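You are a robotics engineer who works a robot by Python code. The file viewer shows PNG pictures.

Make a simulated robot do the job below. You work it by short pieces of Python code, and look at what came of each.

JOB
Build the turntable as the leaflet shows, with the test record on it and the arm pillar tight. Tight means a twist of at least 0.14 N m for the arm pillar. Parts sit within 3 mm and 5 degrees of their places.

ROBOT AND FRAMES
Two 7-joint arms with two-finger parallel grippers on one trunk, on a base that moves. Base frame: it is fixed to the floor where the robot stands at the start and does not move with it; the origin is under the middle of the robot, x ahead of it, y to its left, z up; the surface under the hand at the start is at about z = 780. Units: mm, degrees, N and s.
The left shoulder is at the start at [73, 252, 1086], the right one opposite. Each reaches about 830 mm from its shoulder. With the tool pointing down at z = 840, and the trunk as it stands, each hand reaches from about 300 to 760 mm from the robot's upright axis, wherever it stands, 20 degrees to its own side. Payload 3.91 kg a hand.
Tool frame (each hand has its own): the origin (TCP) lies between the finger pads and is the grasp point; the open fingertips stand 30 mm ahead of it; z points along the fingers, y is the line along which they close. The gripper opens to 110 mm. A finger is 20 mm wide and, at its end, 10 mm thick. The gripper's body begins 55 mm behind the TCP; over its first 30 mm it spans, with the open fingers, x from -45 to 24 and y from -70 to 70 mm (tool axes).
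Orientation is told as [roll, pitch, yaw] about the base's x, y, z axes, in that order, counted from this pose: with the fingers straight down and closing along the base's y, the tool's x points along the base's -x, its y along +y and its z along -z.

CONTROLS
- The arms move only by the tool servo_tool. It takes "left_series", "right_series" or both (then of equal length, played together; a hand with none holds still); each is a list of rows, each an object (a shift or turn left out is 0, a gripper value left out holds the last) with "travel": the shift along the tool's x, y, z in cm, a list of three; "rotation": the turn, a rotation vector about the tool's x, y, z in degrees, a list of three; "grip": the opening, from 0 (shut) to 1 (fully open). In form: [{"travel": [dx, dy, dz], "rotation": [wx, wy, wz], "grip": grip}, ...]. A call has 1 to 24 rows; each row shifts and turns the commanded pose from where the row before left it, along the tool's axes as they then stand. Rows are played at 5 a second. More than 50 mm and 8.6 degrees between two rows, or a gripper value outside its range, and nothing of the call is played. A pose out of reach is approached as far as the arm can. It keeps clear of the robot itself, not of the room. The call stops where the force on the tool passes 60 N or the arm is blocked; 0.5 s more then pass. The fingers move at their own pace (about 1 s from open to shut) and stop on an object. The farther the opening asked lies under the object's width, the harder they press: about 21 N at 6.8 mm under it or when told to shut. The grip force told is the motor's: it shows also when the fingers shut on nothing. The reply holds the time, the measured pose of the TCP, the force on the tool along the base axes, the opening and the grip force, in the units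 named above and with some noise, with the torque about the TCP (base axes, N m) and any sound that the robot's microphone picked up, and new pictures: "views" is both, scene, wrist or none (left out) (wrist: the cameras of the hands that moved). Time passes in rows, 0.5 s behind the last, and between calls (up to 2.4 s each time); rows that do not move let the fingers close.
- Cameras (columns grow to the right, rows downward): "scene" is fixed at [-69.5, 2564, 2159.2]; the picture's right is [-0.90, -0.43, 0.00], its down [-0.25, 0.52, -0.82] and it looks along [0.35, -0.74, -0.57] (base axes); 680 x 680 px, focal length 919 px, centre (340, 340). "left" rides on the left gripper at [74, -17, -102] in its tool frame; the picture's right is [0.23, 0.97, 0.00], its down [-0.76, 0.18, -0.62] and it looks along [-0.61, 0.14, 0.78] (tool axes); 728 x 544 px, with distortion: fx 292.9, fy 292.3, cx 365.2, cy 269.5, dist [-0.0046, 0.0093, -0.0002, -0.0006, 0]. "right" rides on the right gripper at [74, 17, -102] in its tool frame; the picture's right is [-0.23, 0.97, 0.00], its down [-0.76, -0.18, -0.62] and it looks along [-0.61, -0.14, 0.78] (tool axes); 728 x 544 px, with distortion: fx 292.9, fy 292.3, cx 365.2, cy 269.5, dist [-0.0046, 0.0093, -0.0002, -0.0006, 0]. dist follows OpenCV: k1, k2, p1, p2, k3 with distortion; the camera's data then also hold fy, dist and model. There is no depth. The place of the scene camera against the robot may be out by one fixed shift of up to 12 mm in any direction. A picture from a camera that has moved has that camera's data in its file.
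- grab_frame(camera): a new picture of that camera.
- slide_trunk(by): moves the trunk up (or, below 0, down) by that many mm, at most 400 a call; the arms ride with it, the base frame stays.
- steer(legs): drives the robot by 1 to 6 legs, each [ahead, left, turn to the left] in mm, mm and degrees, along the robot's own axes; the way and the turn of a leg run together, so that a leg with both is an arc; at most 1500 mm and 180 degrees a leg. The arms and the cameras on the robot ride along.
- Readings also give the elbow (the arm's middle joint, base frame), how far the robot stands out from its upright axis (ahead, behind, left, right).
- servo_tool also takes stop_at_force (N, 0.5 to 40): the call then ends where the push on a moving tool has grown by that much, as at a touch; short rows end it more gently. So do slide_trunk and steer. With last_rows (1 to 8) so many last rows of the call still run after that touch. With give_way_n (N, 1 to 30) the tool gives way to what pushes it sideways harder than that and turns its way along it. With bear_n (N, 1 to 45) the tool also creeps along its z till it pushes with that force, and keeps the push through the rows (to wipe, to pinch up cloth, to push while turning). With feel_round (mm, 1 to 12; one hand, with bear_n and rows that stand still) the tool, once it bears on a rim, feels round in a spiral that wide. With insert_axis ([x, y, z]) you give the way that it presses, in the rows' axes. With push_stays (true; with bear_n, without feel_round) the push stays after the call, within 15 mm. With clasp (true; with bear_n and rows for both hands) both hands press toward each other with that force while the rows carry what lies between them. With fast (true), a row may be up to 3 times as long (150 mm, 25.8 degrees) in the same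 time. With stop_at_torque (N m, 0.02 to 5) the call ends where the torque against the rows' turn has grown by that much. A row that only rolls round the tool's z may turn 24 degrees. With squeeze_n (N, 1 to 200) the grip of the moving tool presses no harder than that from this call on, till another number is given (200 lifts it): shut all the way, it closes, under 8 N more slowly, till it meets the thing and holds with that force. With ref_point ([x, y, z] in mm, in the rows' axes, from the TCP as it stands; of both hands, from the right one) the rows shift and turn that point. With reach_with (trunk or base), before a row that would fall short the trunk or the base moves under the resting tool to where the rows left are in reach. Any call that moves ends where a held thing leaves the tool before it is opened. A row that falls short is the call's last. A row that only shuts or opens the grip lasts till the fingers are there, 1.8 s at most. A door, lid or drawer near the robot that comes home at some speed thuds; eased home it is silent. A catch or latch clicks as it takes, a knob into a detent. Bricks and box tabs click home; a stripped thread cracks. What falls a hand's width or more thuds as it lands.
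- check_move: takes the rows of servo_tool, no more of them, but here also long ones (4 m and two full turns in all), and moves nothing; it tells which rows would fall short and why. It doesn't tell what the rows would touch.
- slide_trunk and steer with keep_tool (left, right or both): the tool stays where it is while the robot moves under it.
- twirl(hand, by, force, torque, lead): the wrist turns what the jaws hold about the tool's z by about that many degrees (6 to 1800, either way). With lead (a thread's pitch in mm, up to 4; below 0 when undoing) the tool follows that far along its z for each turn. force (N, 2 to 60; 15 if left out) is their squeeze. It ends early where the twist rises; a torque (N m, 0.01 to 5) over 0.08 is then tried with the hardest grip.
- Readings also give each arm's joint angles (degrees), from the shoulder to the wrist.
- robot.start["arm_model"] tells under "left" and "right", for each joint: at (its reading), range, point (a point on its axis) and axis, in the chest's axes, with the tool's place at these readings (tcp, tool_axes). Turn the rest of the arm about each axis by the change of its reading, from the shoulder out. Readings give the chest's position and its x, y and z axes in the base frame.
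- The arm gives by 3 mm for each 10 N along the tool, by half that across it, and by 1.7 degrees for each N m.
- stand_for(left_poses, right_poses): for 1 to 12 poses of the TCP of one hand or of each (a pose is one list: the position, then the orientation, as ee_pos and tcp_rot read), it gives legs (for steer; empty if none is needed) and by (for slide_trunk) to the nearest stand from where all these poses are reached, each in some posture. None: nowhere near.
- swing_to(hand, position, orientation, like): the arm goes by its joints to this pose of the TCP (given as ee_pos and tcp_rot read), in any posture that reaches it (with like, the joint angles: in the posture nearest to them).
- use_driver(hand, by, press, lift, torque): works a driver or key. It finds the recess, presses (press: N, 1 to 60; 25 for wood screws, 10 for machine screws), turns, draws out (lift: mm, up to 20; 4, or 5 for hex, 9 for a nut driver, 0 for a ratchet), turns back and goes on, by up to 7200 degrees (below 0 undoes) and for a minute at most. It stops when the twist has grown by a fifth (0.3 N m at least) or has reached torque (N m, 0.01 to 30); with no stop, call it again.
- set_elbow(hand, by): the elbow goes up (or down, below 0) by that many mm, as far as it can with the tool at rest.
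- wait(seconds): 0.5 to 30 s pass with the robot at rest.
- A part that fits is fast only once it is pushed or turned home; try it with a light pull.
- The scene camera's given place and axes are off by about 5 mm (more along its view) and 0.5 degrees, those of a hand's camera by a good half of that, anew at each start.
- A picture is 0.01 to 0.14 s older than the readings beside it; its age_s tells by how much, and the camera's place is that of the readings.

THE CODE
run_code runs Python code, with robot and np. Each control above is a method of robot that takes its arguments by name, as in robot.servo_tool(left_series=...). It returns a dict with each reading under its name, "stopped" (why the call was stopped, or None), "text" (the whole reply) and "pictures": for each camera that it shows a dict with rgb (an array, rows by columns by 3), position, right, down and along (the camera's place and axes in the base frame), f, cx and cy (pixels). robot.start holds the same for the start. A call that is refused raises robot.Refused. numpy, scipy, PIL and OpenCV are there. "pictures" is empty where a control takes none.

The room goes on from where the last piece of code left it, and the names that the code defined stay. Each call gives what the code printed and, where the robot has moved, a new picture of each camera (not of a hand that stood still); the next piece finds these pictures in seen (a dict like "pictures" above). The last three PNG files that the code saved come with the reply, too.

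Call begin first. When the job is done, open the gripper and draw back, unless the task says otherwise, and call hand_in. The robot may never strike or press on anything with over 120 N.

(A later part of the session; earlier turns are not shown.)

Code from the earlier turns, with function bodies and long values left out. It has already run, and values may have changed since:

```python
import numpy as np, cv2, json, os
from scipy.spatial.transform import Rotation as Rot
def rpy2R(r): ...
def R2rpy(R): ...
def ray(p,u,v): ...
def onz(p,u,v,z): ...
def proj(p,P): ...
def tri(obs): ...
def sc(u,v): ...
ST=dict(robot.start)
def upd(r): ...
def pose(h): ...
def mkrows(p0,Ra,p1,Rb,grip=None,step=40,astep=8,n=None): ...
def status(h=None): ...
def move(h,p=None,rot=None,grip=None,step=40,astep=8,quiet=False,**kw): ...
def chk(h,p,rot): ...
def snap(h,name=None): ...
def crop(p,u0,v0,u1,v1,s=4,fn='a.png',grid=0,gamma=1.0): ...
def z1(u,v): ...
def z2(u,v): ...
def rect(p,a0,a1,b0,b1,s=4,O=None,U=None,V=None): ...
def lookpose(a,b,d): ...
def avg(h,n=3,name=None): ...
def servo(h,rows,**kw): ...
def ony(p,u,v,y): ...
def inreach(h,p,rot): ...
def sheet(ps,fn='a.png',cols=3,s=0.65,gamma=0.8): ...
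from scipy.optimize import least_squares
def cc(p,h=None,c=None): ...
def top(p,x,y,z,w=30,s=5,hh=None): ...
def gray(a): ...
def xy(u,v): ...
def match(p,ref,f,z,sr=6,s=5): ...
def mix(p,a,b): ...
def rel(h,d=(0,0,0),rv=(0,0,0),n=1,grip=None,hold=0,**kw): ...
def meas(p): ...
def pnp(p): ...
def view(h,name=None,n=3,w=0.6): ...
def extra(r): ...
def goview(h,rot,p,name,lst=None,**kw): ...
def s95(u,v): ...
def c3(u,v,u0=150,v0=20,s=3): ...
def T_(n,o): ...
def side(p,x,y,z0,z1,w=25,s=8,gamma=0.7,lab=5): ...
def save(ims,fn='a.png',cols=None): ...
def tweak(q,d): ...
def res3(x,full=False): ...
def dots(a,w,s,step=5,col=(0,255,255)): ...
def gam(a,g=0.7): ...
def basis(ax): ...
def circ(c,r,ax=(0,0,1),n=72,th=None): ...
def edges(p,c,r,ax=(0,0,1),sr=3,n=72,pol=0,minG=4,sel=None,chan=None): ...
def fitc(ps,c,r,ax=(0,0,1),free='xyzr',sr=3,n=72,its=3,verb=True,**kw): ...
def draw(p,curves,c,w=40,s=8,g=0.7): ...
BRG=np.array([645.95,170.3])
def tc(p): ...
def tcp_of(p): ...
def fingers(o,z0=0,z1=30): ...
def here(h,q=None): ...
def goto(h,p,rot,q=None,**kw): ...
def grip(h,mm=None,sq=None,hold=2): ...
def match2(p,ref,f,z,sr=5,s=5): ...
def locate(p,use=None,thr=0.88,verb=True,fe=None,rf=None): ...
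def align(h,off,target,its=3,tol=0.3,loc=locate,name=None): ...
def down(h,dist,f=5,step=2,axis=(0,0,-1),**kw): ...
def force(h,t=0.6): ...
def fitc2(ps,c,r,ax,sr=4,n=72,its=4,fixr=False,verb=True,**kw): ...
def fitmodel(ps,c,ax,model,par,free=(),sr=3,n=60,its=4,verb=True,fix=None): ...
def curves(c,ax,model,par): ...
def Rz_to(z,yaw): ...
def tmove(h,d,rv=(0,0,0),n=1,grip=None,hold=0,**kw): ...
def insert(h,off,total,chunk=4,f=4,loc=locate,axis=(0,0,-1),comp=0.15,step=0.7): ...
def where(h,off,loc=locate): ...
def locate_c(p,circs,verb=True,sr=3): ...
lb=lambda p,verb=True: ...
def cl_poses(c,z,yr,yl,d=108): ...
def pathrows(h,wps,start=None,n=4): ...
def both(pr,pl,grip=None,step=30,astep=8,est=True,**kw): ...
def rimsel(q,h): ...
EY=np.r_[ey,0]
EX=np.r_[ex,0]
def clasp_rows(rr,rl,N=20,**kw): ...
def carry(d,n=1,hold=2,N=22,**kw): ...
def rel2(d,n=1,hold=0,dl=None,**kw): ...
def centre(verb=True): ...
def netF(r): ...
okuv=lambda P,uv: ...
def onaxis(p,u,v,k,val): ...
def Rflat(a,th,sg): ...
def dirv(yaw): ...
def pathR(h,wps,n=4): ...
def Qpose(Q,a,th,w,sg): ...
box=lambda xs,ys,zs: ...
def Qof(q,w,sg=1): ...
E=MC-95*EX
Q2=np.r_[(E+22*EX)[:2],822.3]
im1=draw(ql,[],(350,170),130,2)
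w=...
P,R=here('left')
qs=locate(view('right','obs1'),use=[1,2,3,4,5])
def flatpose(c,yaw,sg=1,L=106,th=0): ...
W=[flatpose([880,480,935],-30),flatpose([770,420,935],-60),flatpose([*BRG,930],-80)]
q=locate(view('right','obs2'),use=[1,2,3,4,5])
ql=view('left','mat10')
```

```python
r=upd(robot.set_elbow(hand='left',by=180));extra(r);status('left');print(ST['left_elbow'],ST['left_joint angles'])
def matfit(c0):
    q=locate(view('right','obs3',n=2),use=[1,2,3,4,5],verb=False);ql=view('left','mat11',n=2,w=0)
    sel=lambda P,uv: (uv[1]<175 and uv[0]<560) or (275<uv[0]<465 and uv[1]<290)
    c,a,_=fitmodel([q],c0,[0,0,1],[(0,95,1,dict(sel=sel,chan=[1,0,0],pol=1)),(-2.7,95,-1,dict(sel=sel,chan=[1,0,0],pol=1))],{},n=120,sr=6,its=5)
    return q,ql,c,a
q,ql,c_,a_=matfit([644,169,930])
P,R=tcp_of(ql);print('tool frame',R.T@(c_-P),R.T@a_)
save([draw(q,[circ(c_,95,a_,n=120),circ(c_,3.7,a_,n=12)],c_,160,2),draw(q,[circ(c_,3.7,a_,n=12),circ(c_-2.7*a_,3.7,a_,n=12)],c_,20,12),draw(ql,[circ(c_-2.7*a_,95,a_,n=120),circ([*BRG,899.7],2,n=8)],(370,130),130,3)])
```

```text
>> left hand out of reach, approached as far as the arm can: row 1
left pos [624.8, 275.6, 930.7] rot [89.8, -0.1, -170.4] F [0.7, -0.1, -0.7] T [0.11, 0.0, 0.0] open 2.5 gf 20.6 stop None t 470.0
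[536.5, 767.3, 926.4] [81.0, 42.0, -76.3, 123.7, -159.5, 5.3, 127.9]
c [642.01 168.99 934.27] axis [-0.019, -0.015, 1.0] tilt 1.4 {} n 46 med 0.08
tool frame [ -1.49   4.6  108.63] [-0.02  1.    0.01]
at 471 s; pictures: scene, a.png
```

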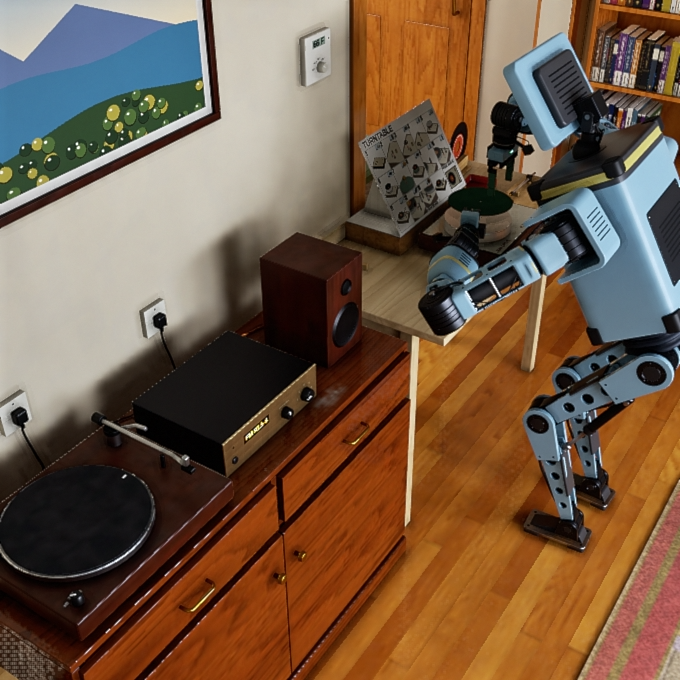

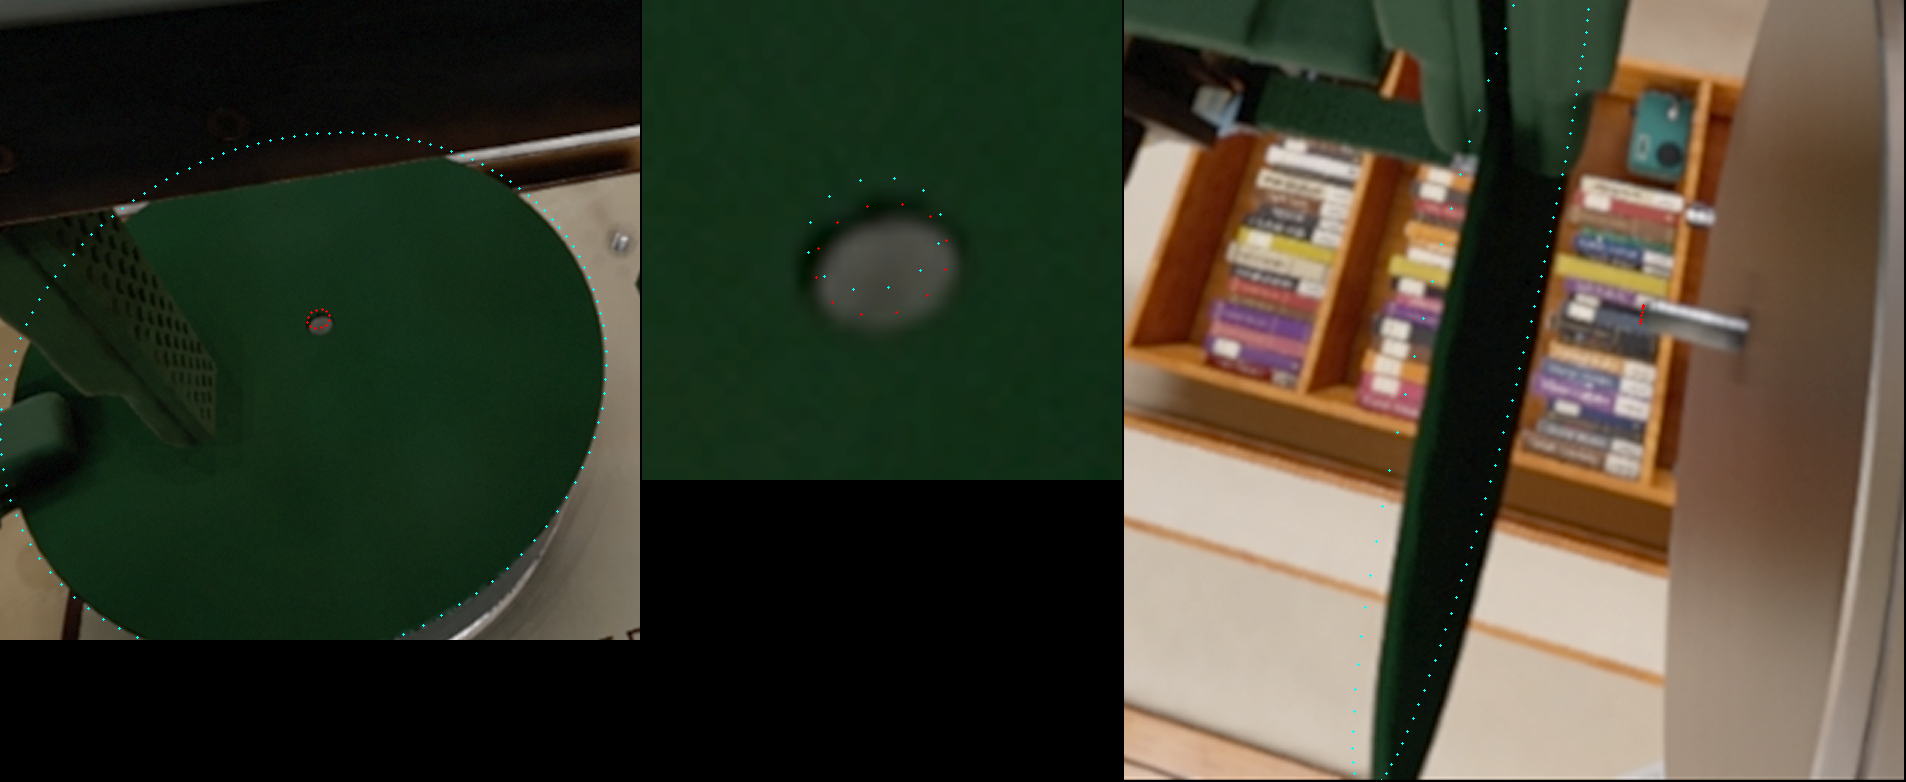

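```python
move('left',*flatpose([*BRG,925],-66,L=107),step=8,astep=2);print(ST['left_elbow'],ST['left_joint angles'])
def hole_px(q,X,w=12):
    u,v=proj(q,X);u0,v0=int(u-w),int(v-w);a=q['rgb'][v0:v0+2*w+1,u0:u0+2*w+1,0].astype(float)
    bg=np.median(a);m=np.clip((a-bg)/(np.percentile(a,97)-bg),0,1);m[m<.2]=0
    vv,uu=np.mgrid[:a.shape[0],:a.shape[1]];return u0+(m*uu).sum()/m.sum(),v0+(m*vv).sum()/m.sum()
q=locate(view('right','obs3',n=2),use=[1,2,3,4,5]);ql=view('left','mat11',n=3,w=0)
t=tc(ql)
selL=lambda P,uv: 5<uv[1]<190
cT,aT,_=fitmodel([t],[-2,0,107],[0,-1,0],[(1.3,95,1,dict(sel=selL,pol=1)),(-1.3,95,-1,dict(sel=selL,pol=1))],{},n=240,sr=4,its=5,fix=lambda c,a:[(c[0]+2)*3,(c[2]-107)*3])
P,R=tcp_of(ql);zc=(P+R@cT)[2];H=onz(q,*hole_px(q,P+R@cT),zc);print('hole',H,'tool',R.T@(H-P),'normal',R@aT)
save([draw(q,[circ(H,95,n=120),circ(H,3.7,n=12)],H,160,2),draw(t,[circ(cT+1.3*aT,95,aT,n=120),circ(cT-1.3*aT,95,aT,n=120)],(370,130),130,3)])
```

```text
left pos [602.4, 267.2, 922.4] rot [90.3, 0.1, -155.8] F [-0.3, 0.2, -1.6] T [0.06, 0.05, -0.01] open 2.5 gf 20.4 stop None t 472.7
[434.6, 713.9, 811.5] [49.8, 28.6, -52.2, 132.0, -164.0, 27.3, 108.5]
locate [4, 5] [ 0.19 -0.43  0.12 -0.04 -0.02  0.  ] res px 0.0
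c [ -0.39  -0.86 107.  ] axis [0.002, -1.0, -0.005] tilt 89.7 {} n 99 med 0.07
hole [647.11 169.34 922.46] tool [  0.56  -0.87 108.08] normal [ 0.  0. -1.]
at 473 s; pictures: scene, left, a.png
```

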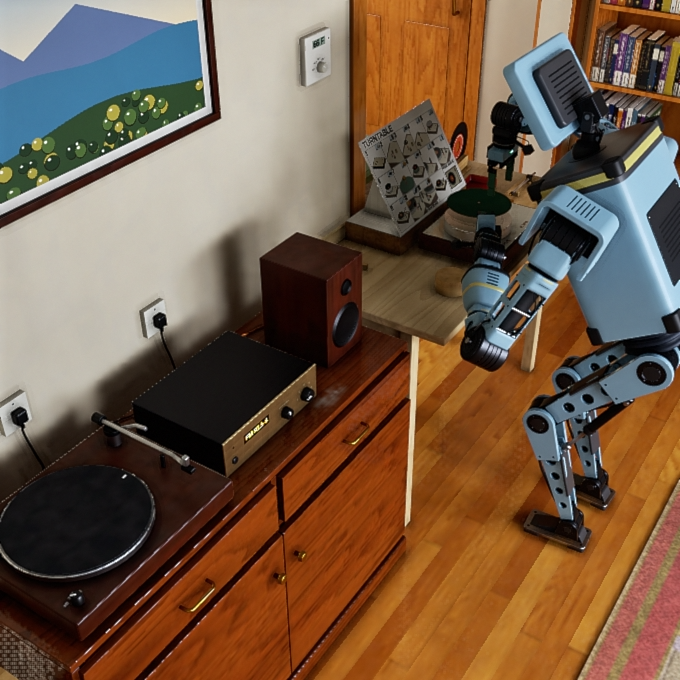

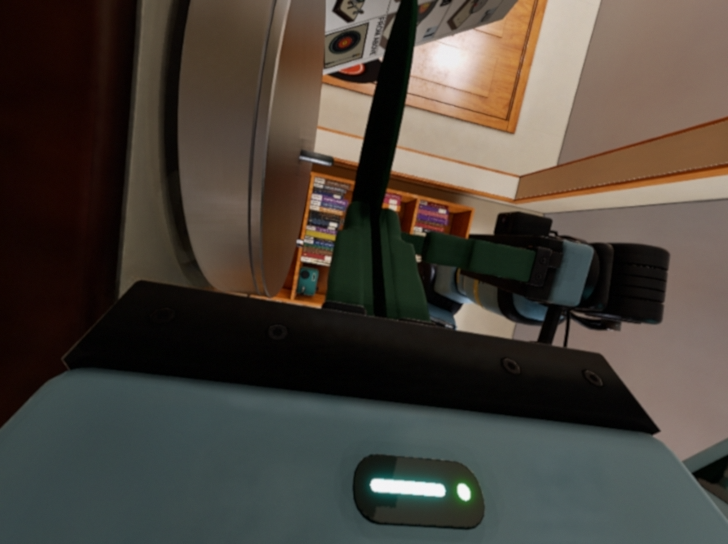

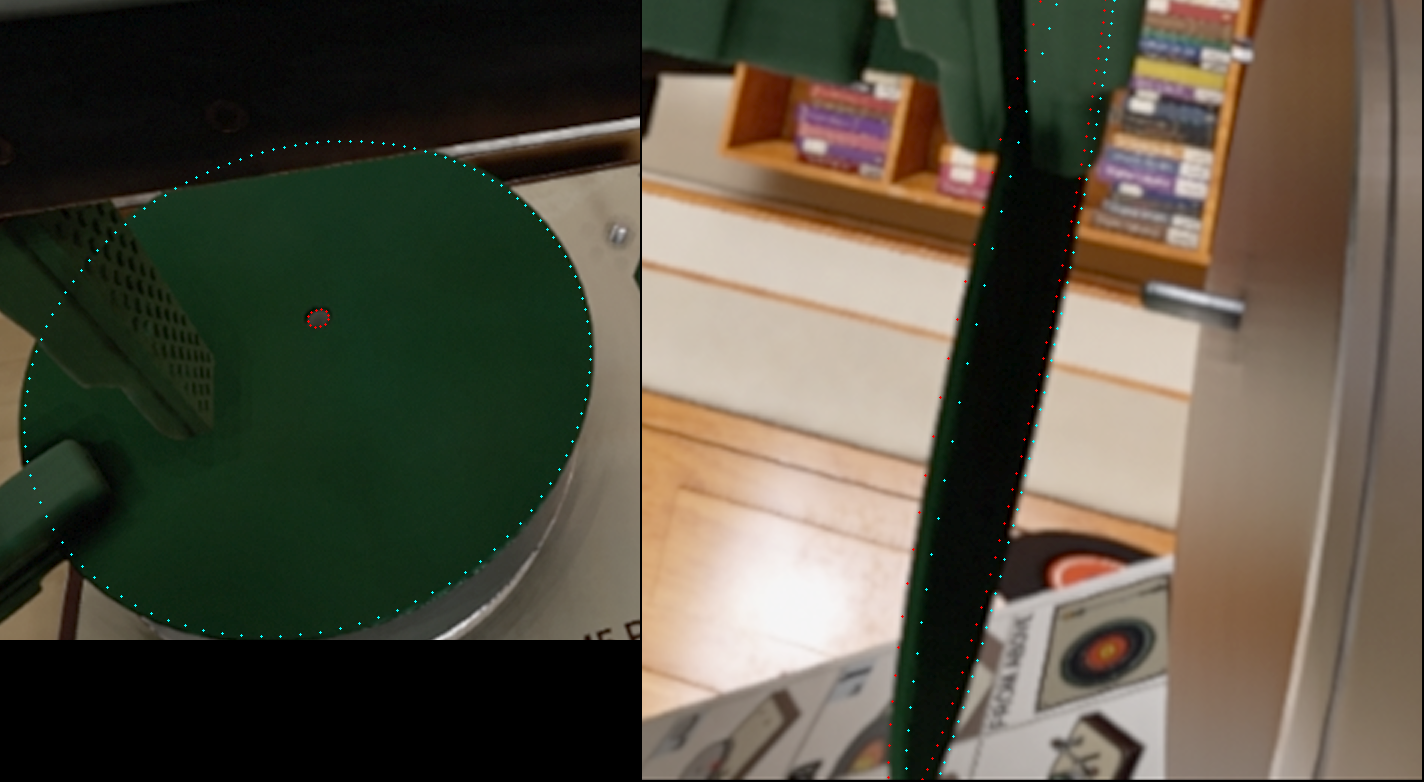

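```python
T0=np.array([420.5,-359.5,0]) # table front-right corner
def box_d(P,lo,hi):
    L=np.stack([(P-T0)@EX,(P-T0)@EY,P[:,2]],1);return np.linalg.norm(np.maximum(np.maximum(lo-L,L-hi),0),axis=1).min()
def clear(h):
    P,R=pose(h);W=P-190*R[:,2];El=np.array(ST[h+'_elbow']);F=W+np.linspace(0.15,1,20)[:,None]*(El-W)
    d=box_d(F,np.array([0,0,750]),np.array([540,1030,780]))-58
    print(h,'elbow',El,'wrist',W,'forearm clearance to table',round(d,1),'joints',ST[h+'_joint angles']);return d
clear('left')
AM=robot.start['arm_model']
def fk(h,j):
    m=AM[h];Rr=np.eye(3);t=np.zeros(3);pts=[]
    for k in range(7):
        p=Rr@np.array(m['point'][k])+t;a=Rr@np.array(m['axis'][k]);pts.append(p)
        dR=Rot.from_rotvec(a/np.linalg.norm(a)*np.radians(j[k]-m['at'][k])).as_matrix();Rr=dR@Rr;t=dR@(t-p)+p
    C=np.array(ST['chest axes']).T;c=np.array(ST['chest position'])
    return C@(Rr@np.array(m['tcp'])+t)+c, C@Rr@np.array(m['tool_axes']).T, [C@p+c for p in pts]
p_,R_,pts_=fk('left',ST['left_joint angles']);print(p_,R2rpy(R_),pts_[3],pts_[5])
def ik(h,p,R,j0,elbow_z=None,w=0.02):
    rg=np.array(AM[h]['range'])
    def f(j):
        pp,RR,pts=fk(h,j);o=[*(pp-p),*(Rot.from_matrix(RR@R.T).as_rotvec(degrees=True)*3)]
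        o+=[(pts[3][2]-elbow_z)*0.05] if elbow_z else list((j-j0)*w*.1)
        return o
    s=least_squares(f,np.clip(j0,rg[:,0]+.1,rg[:,1]-.1),bounds=(rg[:,0],rg[:,1]));return s.x,np.abs(s.fun[:6]).max(),fk(h,s.x)[2][3]
for yaw,z,th in((-66,922,0),(-66,891,0),(-66,891,3),(-75,891,3),(-85,891,3),(-95,891,3)):
    p_,R_=flatpose([*BRG,z],yaw,L=107,th=th)
    print(yaw,z,th,*ik('left',p_,R_,np.array(ST['left_joint angles']),1050))
```

```text
left elbow [434.6 713.9 811.5] wrist [524.62 440.54 921.61] forearm clearance to table 43.5 joints [49.9, 28.6, -52.3, 132.0, -164.0, 27.3, 108.6]
[602.94 267.26 923.31] [  90.32    0.05 -156.02] [436.18 713.62 808.7 ] [525.75 440.91 922.2 ]
-66 922 0 [  50.92   29.54  -53.11  132.04 -164.     27.15  109.77] 1.3251229754213485 [440.61 717.85 812.77]
-66 891 0 [  47.34   29.64  -53.41  128.44 -164.     21.78  106.23] 1.1723933872006722 [423.11 720.42 805.86]
-66 891 3 [  50.29   30.3   -54.56  130.24 -164.     26.97  109.  ] 1.3216606585246469 [436.84 721.93 812.83]
-75 891 3 [  70.74   39.92  -70.93  124.93 -164.     12.89  124.72] 0.871345475690984 [507.99 758.82 886.52]
-85 891 3 [ 115.46   37.6  -118.71  116.87   87.05   23.8  -104.84] 3.410605131648481e-13 [ 599.46  738.34 1050.  ]
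-95 891 3 [ 115.31   36.19 -116.22  106.82   45.46   26.77  -62.61] 2.2737367544323206e-13 [ 603.29  730.4  1050.  ]
at 473 s; pictures: none, as the robot has not moved
```

```python
MATH=np.array([0.3,-0.87,108.0])
def mat_hole():
    q=locate(view('right','obs3',n=2),use=[1,2,3,4,5],verb=False);ql=view('left','mat11',n=2,w=0)
    P,R=tcp_of(ql);X=P+R@MATH;H=onz(q,*hole_px(q,X),X[2]);print('by arm',X,'by watcher',H);return q,ql,X,H
rel('left',(-1,1,-16),n=6,stop_at_force=3);clear('left')
for i in range(3):
    q,ql,X,H=mat_hole();d=np.r_[BRG-H[:2],904.5-X[2]]
    if np.linalg.norm(d[:2])<0.5: break
    rel('left',d,n=2)
save([draw(q,[circ([*BRG,899.7],2,n=12),circ(H,3.7,n=12)],H,20,12),draw(ql,[circ([*BRG,899.7],2,n=8),circ(X,3.7,n=12)],X,40,6)])
```

```text
left elbow [405.6 704.3 794.2] wrist [522.92 442.14 906.41] forearm clearance to table 40.4 joints [43.5, 25.7, -47.7, 130.5, -155.6, 26.3, 95.1]
by arm [644.89 170.84 906.98] by watcher [642.78 173.69 906.98]
by arm [648.99 167.41 904.12] by watcher [646.19 170.28 904.12]
at 477 s; pictures: scene, left, a.png
```

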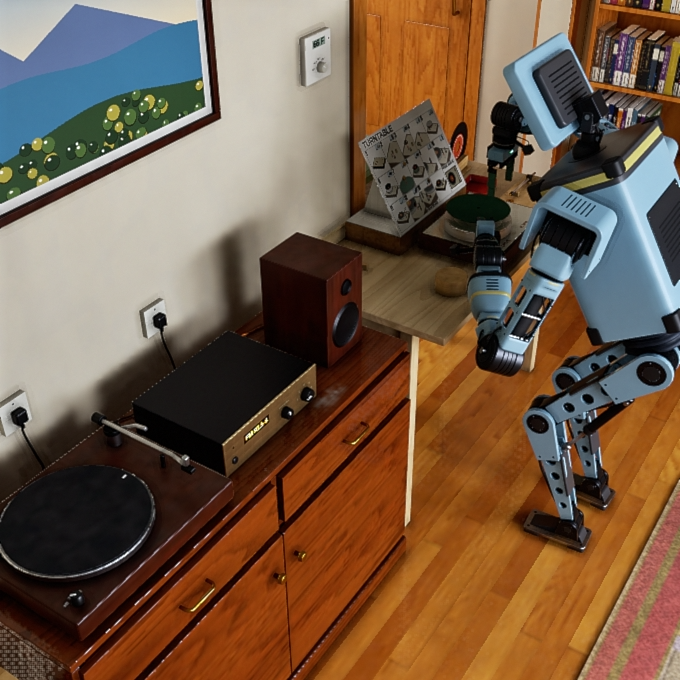

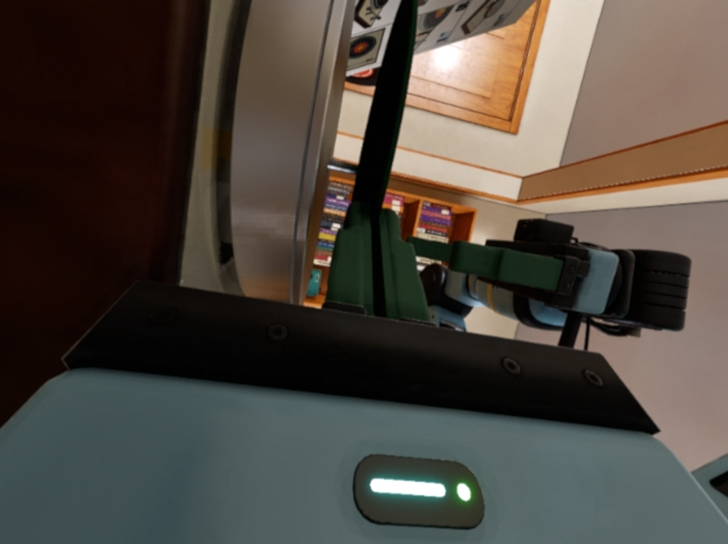

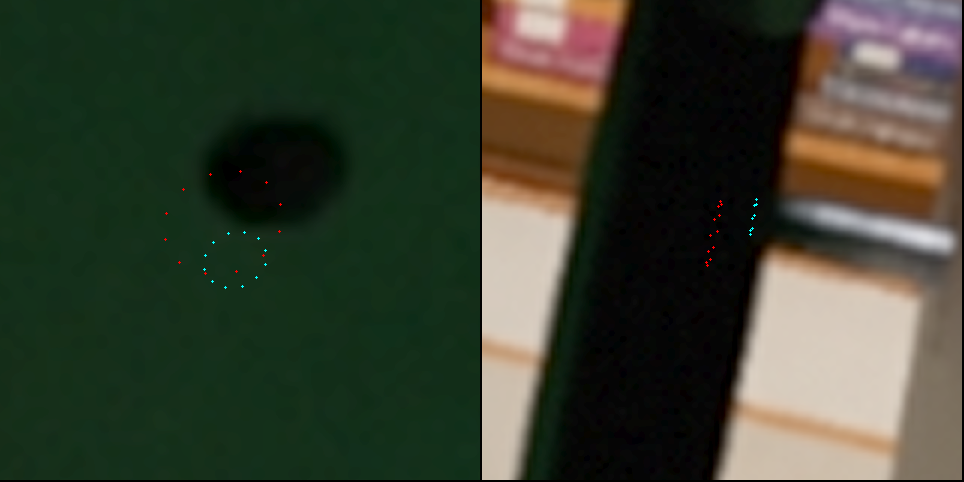

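```python
def hole_px(q,X,w=13):
    u,v=proj(q,X);u0,v0=int(u-w),int(v-w);a=q['rgb'][v0:v0+2*w+1,u0:u0+2*w+1].astype(float)
    g=a[...,1]-a[...,0];bg=np.median(g);m=np.clip((bg-g)/(bg-np.percentile(g,3)),0,1);m[m<.25]=0
    vv,uu=np.mgrid[:m.shape[0],:m.shape[1]];return u0+(m*uu).sum()/m.sum(),v0+(m*vv).sum()/m.sum()
for i in range(4):
    q,ql,X,H=mat_hole();d=np.r_[BRG-H[:2],904-X[2]]
    if np.linalg.norm(d[:2])<0.5: break
    rel('left',d,n=2)
save([draw(q,[circ([*BRG,899.7],2,n=12),circ(H,3.7,n=12)],H,20,12),draw(ql,[circ([*BRG,899.7],2,n=8),circ(X,3.7,n=12)],X,40,6)])
```

```text
by arm [649.04 167.41 904.12] by watcher [648.78 166.43 904.12]
by arm [646.43 170.31 904.04] by watcher [646.49 170.37 904.04]
by arm [646.15 170.87 904.21] by watcher [645.44 169.92 904.21]
by arm [647.37 171.76 904.82] by watcher [645.98 171.13 904.82]
at 482 s; pictures: scene, left, a.png
```

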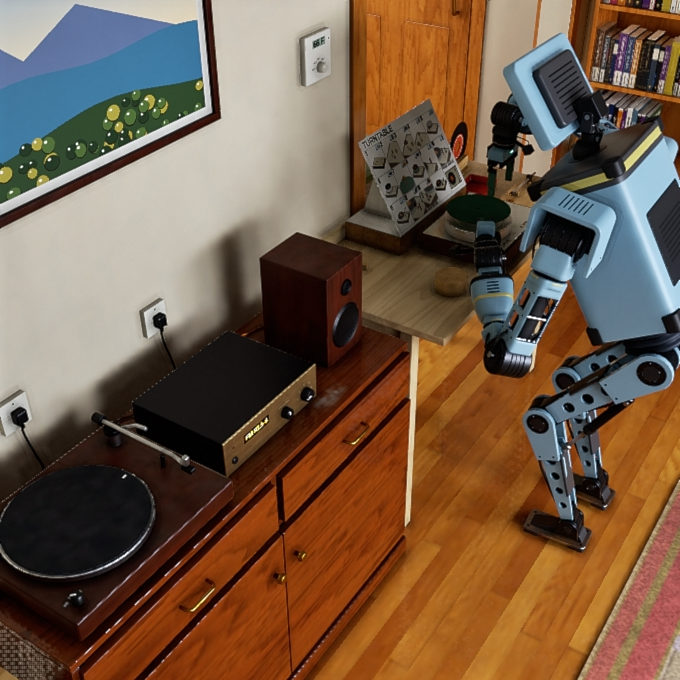

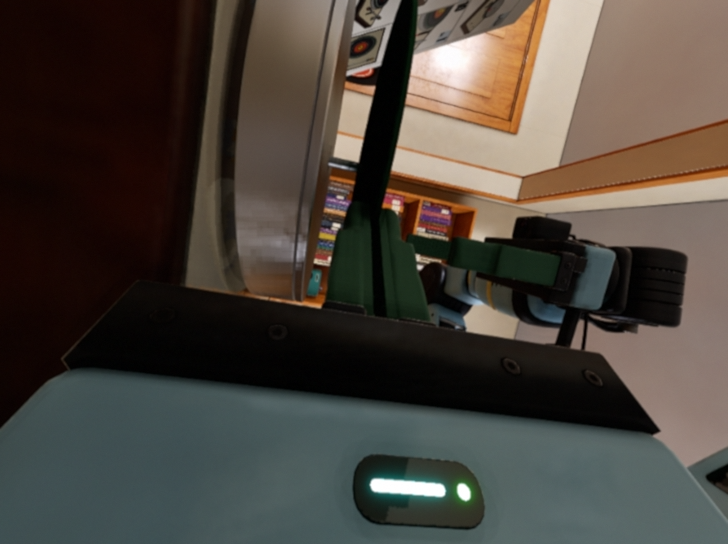

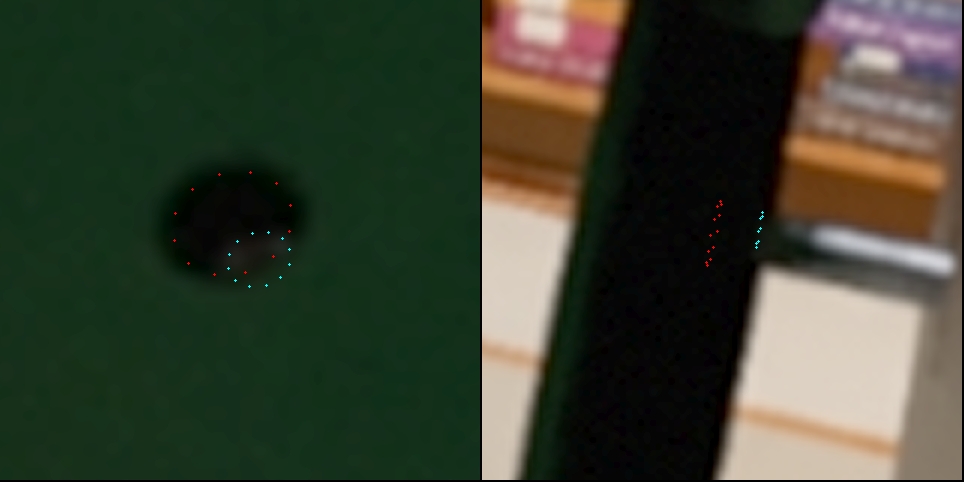

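```python
r=rel('left',(0,0,-8),n=16,stop_at_force=2);status('left');print(force('left',1))
q,ql,X,H=mat_hole();clear('left')
save([draw(q,[circ([*BRG,899.7],2,n=12)],H,20,12),draw(ql,[circ([*BRG,899.7],2,n=8)],X,60,4)])
```

```text
left pos [602.0, 268.8, 896.4] rot [90.2, 0.1, -155.9] F [0.6, -0.2, -1.2] T [0.14, 0.05, -0.01] open 2.5 gf 20.7 stop None t 485.6
(array([ 0.09,  0.18, -0.89]), array([ 0.13,  0.05, -0.04]))
by arm [646.59 170.54 894.77] by watcher [647.15 170.08 894.77]
left elbow [376.  684.9 775.4] wrist [524.42 442.24 895.57] forearm clearance to table 34.5 joints [38.2, 21.9, -43.0, 129.0, -146.6, 27.5, 81.6]
at 487 s; pictures: scene, left, a.png
```

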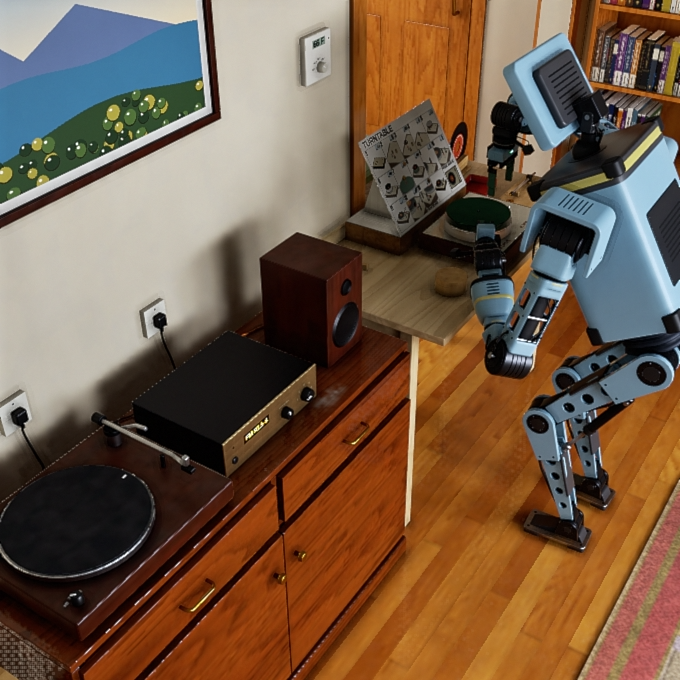

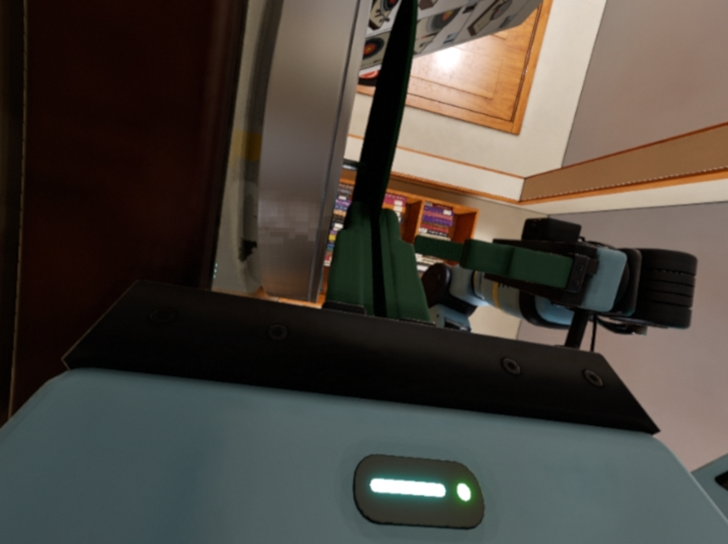

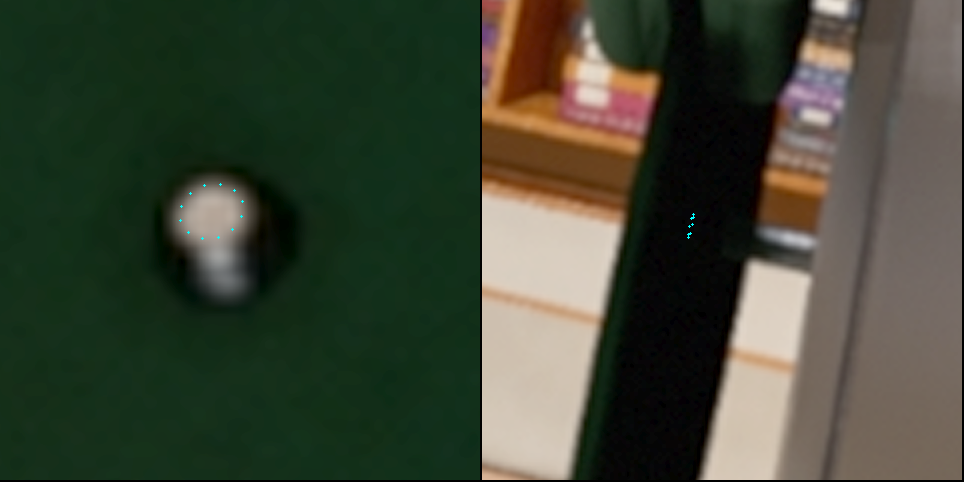

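```python
P,R=tcp_of(ql);hx=P+R@MATH
# pitch 3 deg about the hole, and lower
r=servo('left',[{'travel':[0,-0.13,0],'rotation':[0.5,0,0]}]*6,ref_point=[0.3,-0.9,108.0],stop_at_force=3);status('left');clear('left')
ql=view('left','mat12');P,R=tcp_of(ql);print(P,R[:,2],P+R@MATH,force('left',1))
```

```text
left pos [602.2, 269.0, 893.8] rot [87.1, -0.1, -155.9] F [1.2, -0.5, -1.5] T [0.11, 0.03, 0.01] open 2.5 gf 20.8 stop None t 488.7
left elbow [380.4 680.5 777.3] wrist [524.73 442.22 903.41] forearm clearance to table 38.2 joints [38.4, 21.1, -42.3, 130.0, -147.5, 32.3, 82.6]
[602.46 269.62 894.16] [ 0.41 -0.91 -0.05] [646.59 171.23 888.05] (array([ 0.08,  0.11, -1.09]), array([ 0.09,  0.05, -0.01]))
at 490 s; pictures: scene, left
```

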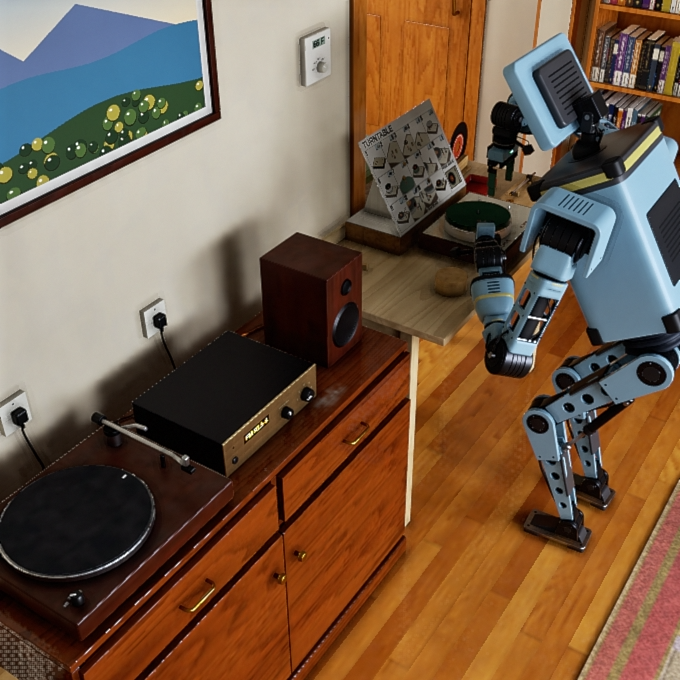

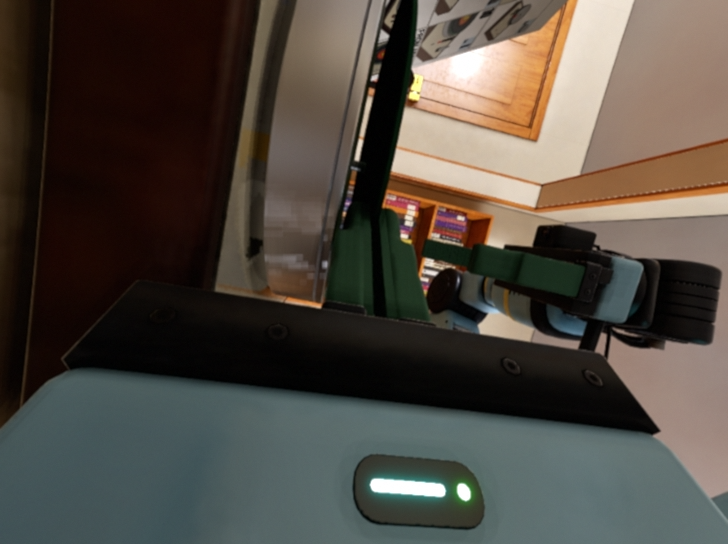

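```python
grip('left',7);print(force('left',1))
r=rel('left',-dirv(-66)*30,n=20,stop_at_force=4);status('left');clear('left')
q=locate(view('right','obs4'),use=[1,2,3,4,5]);ql=view('left','mat13')
save([draw(q,[circ([*BRG,880.4],95,n=120),circ([*BRG,899.7],2,n=12)],[*BRG,880],130,3),draw(ql,[circ([*BRG,880.4],95,n=120)],(360,140),130,3)])
```

```text
left pos [602.3, 269.0, 893.7] rot [87.2, 0.0, -156.0] F [0.2, -1.3, -1.0] T [0.01, 0.04, -0.01] open 6.8 gf 0.0 stop None t 491.5
(array([ 0.25, -0.07, -0.56]), array([0.03, 0.02, 0.  ]))
left pos [590.3, 296.2, 892.3] rot [87.2, 0.0, -156.0] F [-0.1, -0.5, -0.4] T [-0.01, 0.02, 0.0] open 7.1 gf 0.1 stop None t 496.8
left elbow [367.2 715.3 785.1] wrist [513.11 469.57 901.58] forearm clearance to table 48.2 joints [35.6, 26.5, -40.9, 133.9, -145.9, 30.2, 83.0]
locate [4, 5] [ 0.18 -0.42  0.13 -0.04 -0.01  0.  ] res px 0.0
at 498 s; pictures: scene, left, a.png
```

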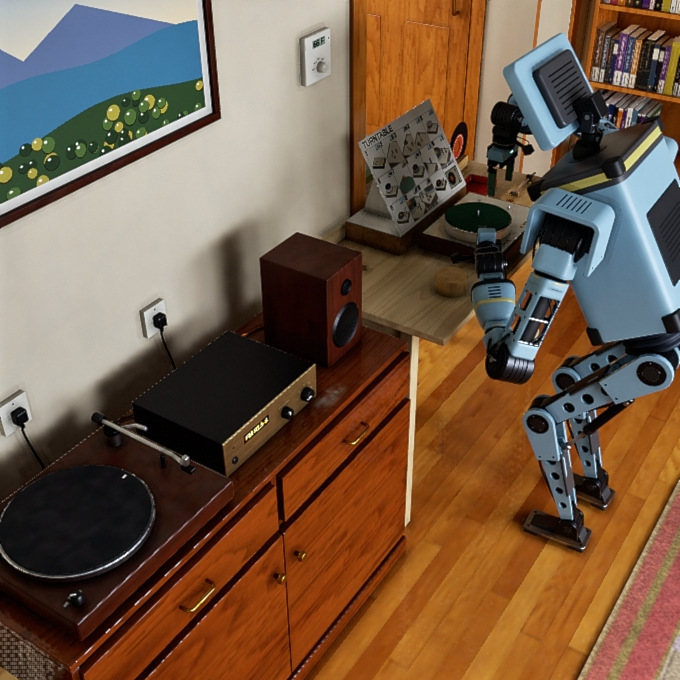

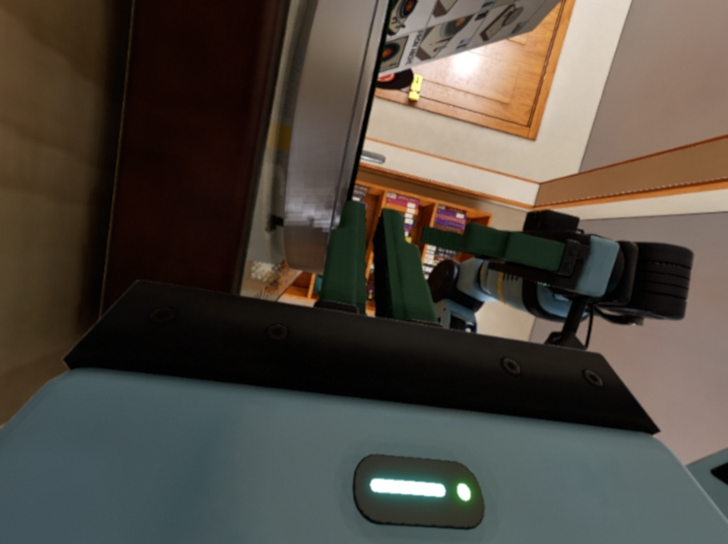

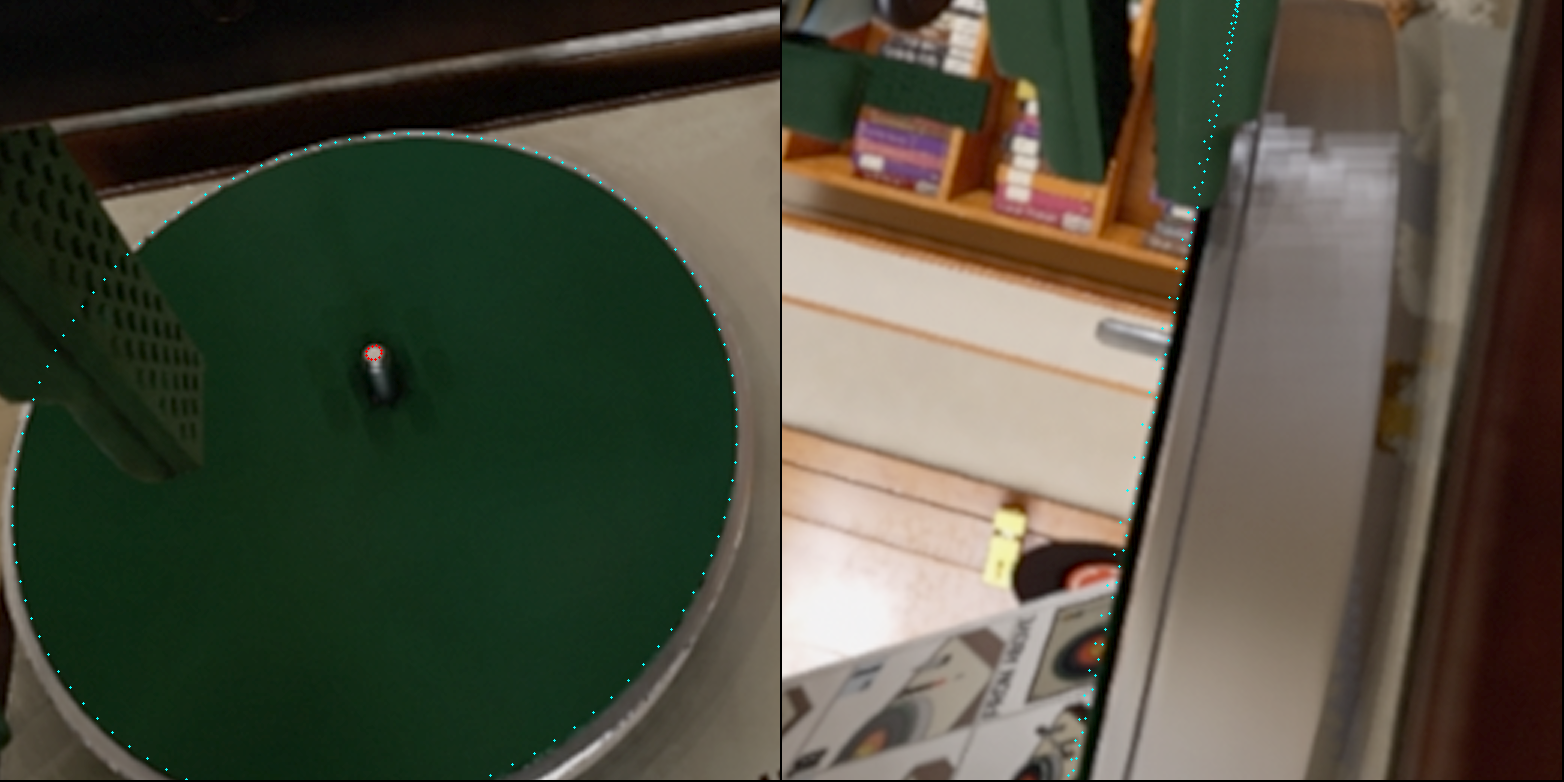

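```python
move('right',[560,20,1020],[0,0,-7])
r=rel('left',(0,0,150),n=10,stop_at_force=8);status('left');clear('left')
def simswing(h,j1,n=12):
    j0=np.array(ST[h+'_joint angles'])
    for s_ in np.linspace(0,1,n):
        p,R,pts=fk(h,j0+s_*(np.array(j1)-j0));print('tcp',p,'wrist',pts[5],'elbow',pts[3])
j1,e_,el=ik('left',np.array([590,480,1080.]),rpy2R([0,0,-7]),np.array([148.,58,-90,123,115,-101,67]));print(j1,e_,el)
simswing('left',j1)
```

```text
right pos [559.7, 19.2, 1017.4] rot [0.1, 0.1, -6.9] F [-0.4, 0.3, -0.5] T [0.02, 0.02, 0.01] open 109.6 gf 0.1 stop None t 499.3
  >> left hand out of reach, approached as far as the arm can: row 8 (row 8: joint 4 at its end (1 is at the shoulder); short by 14.0 mm and 0.0 degrees)
left pos [590.9, 294.3, 999.7] rot [87.1, 0.1, -155.8] F [-0.5, -0.5, -0.1] T [-0.01, -0.01, -0.01] open 7.1 gf 0.1 stop None t 503.9
left elbow [427.2 664.7 788.4] wrist [ 513.1   467.37 1009.31] forearm clearance to table 51.6 joints [46.8, 18.4, -35.5, 143.8, -147.0, 53.0, 94.2]
[150.42  45.89 -88.67 123.4  120.14 -97.15  79.45] 1.660665480753119e-05 [ 545.4   780.71 1216.87]
tcp [590.01 293.41 999.63] wrist [ 512.82  466.82 1008.89] elbow [425.57 664.44 788.42]
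tcp [ 535.27  267.38 1055.48] wrist [ 523.5   455.01 1027.73] elbow [471.59 671.12 813.54]
tcp [ 500.53  268.39 1108.24] wrist [ 533.07  445.14 1046.49] elbow [512.15 678.45 845.48]
tcp [ 497.49  276.11 1155.28] wrist [ 542.06  437.46 1065.33] elbow [546.21 686.53 883.06]
tcp [ 524.38  276.03 1189.58] wrist [ 550.89  432.23 1084.64] elbow [572.96 695.46 924.96]
tcp [ 571.    266.82 1202.24] wrist [ 559.71  429.66 1104.94] elbow [591.87 705.27 969.74]
tcp [ 623.73  259.03 1188.7 ] wrist [ 568.41  429.97 1126.8 ] elbow [ 602.68  715.97 1015.88]
tcp [ 668.4   266.96 1153.48] wrist [ 576.61  433.34 1150.71] elbow [ 605.4   727.54 1061.88]
tcp [ 692.11  299.09 1109.77] wrist [ 583.69  439.94 1177.03] elbow [ 600.35  739.92 1106.27]
tcp [ 686.15  352.99 1074.47] wrist [ 588.86  449.87 1205.86] elbow [ 588.08  753.   1147.68]
tcp [ 649.42  417.46 1061.99] wrist [ 591.24  463.21 1237.03] elbow [ 569.43  766.65 1184.88]
tcp [ 590.  480. 1080.] wrist [ 589.98  479.95 1270.03] elbow [ 545.4   780.71 1216.87]
at 504 s; pictures: scene, right, left
```

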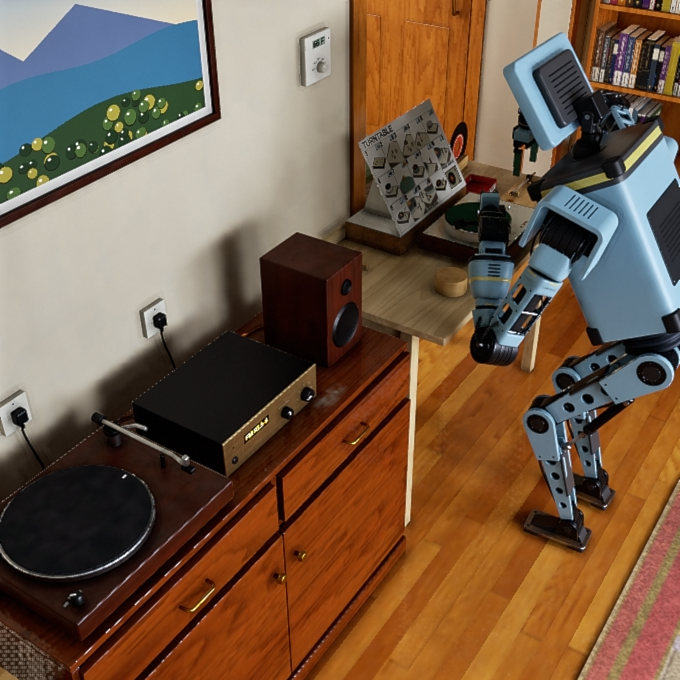

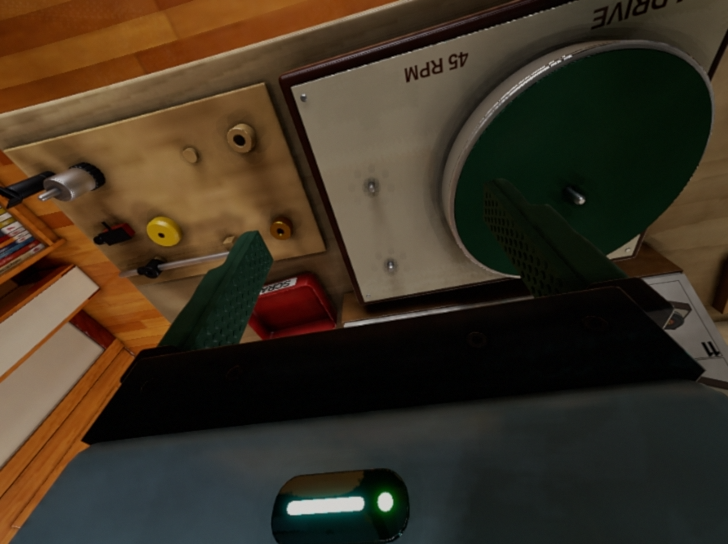

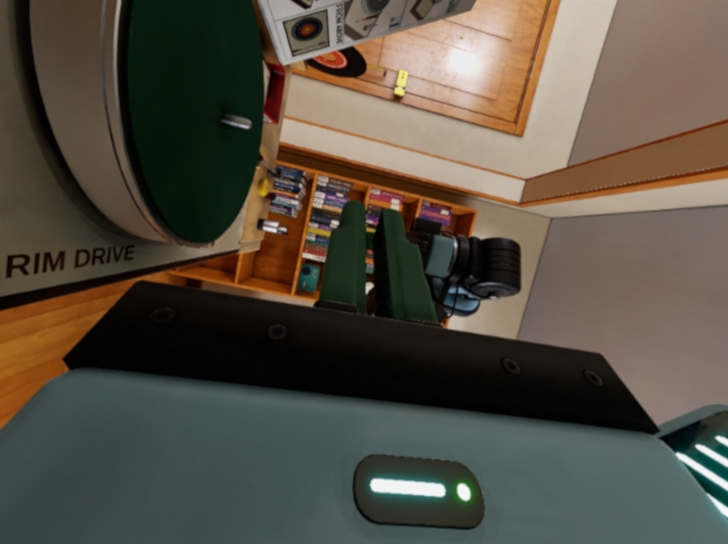

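```python
r=upd(robot.steer(legs=[[-200,0,0]]));extra(r);print(r['robot x, y, heading'])
tgt=np.array([590,500,1080.])-200*EX
j1,e_,el=ik('left',tgt,rpy2R([0,0,-7]),np.array([148.,58,-90,123,115,-101,67]))
r=upd(robot.swing_to(hand='left',position=[float(a) for a in tgt],orientation=[0,0,-7],like=[float(a) for a in j1]));extra(r);status();print(ST['left_joint angles'])
r=upd(robot.steer(legs=[[0,-235,0],[200,0,0]]));extra(r);print(r['robot x, y, heading']);status()
```

```text
[4.5, 372.1, -6.9]
left pos [391.4, 523.6, 1079.1] rot [0.1, 0.3, -7.2] F [-0.4, 0.2, 0.4] T [-0.02, 0.02, 0.01] open 7.1 gf 0.0 stop None t 513.3
right pos [365.1, 42.6, 1017.9] rot [0.0, 0.1, -7.0] F [-0.6, -0.9, 0.2] T [0.01, 0.05, 0.0] open 109.6 gf 0.1 stop None t 513.3
[148.5, 49.5, -85.6, 124.9, 120.2, -100.1, 78.4]
[168.9, 113.3, -6.9]
left pos [558.2, 266.3, 1080.1] rot [0.1, 0.3, -7.1] F [-0.5, 0.2, 0.1] T [0.01, -0.01, 0.0] open 7.1 gf 0.2 stop None t 517.5
right pos [533.3, -214.9, 1017.8] rot [0.0, 0.1, -6.9] F [1.1, 0.2, -0.2] T [0.02, 0.0, 0.02] open 109.6 gf 0.1 stop None t 517.5
at 518 s; pictures: scene, right, left
```

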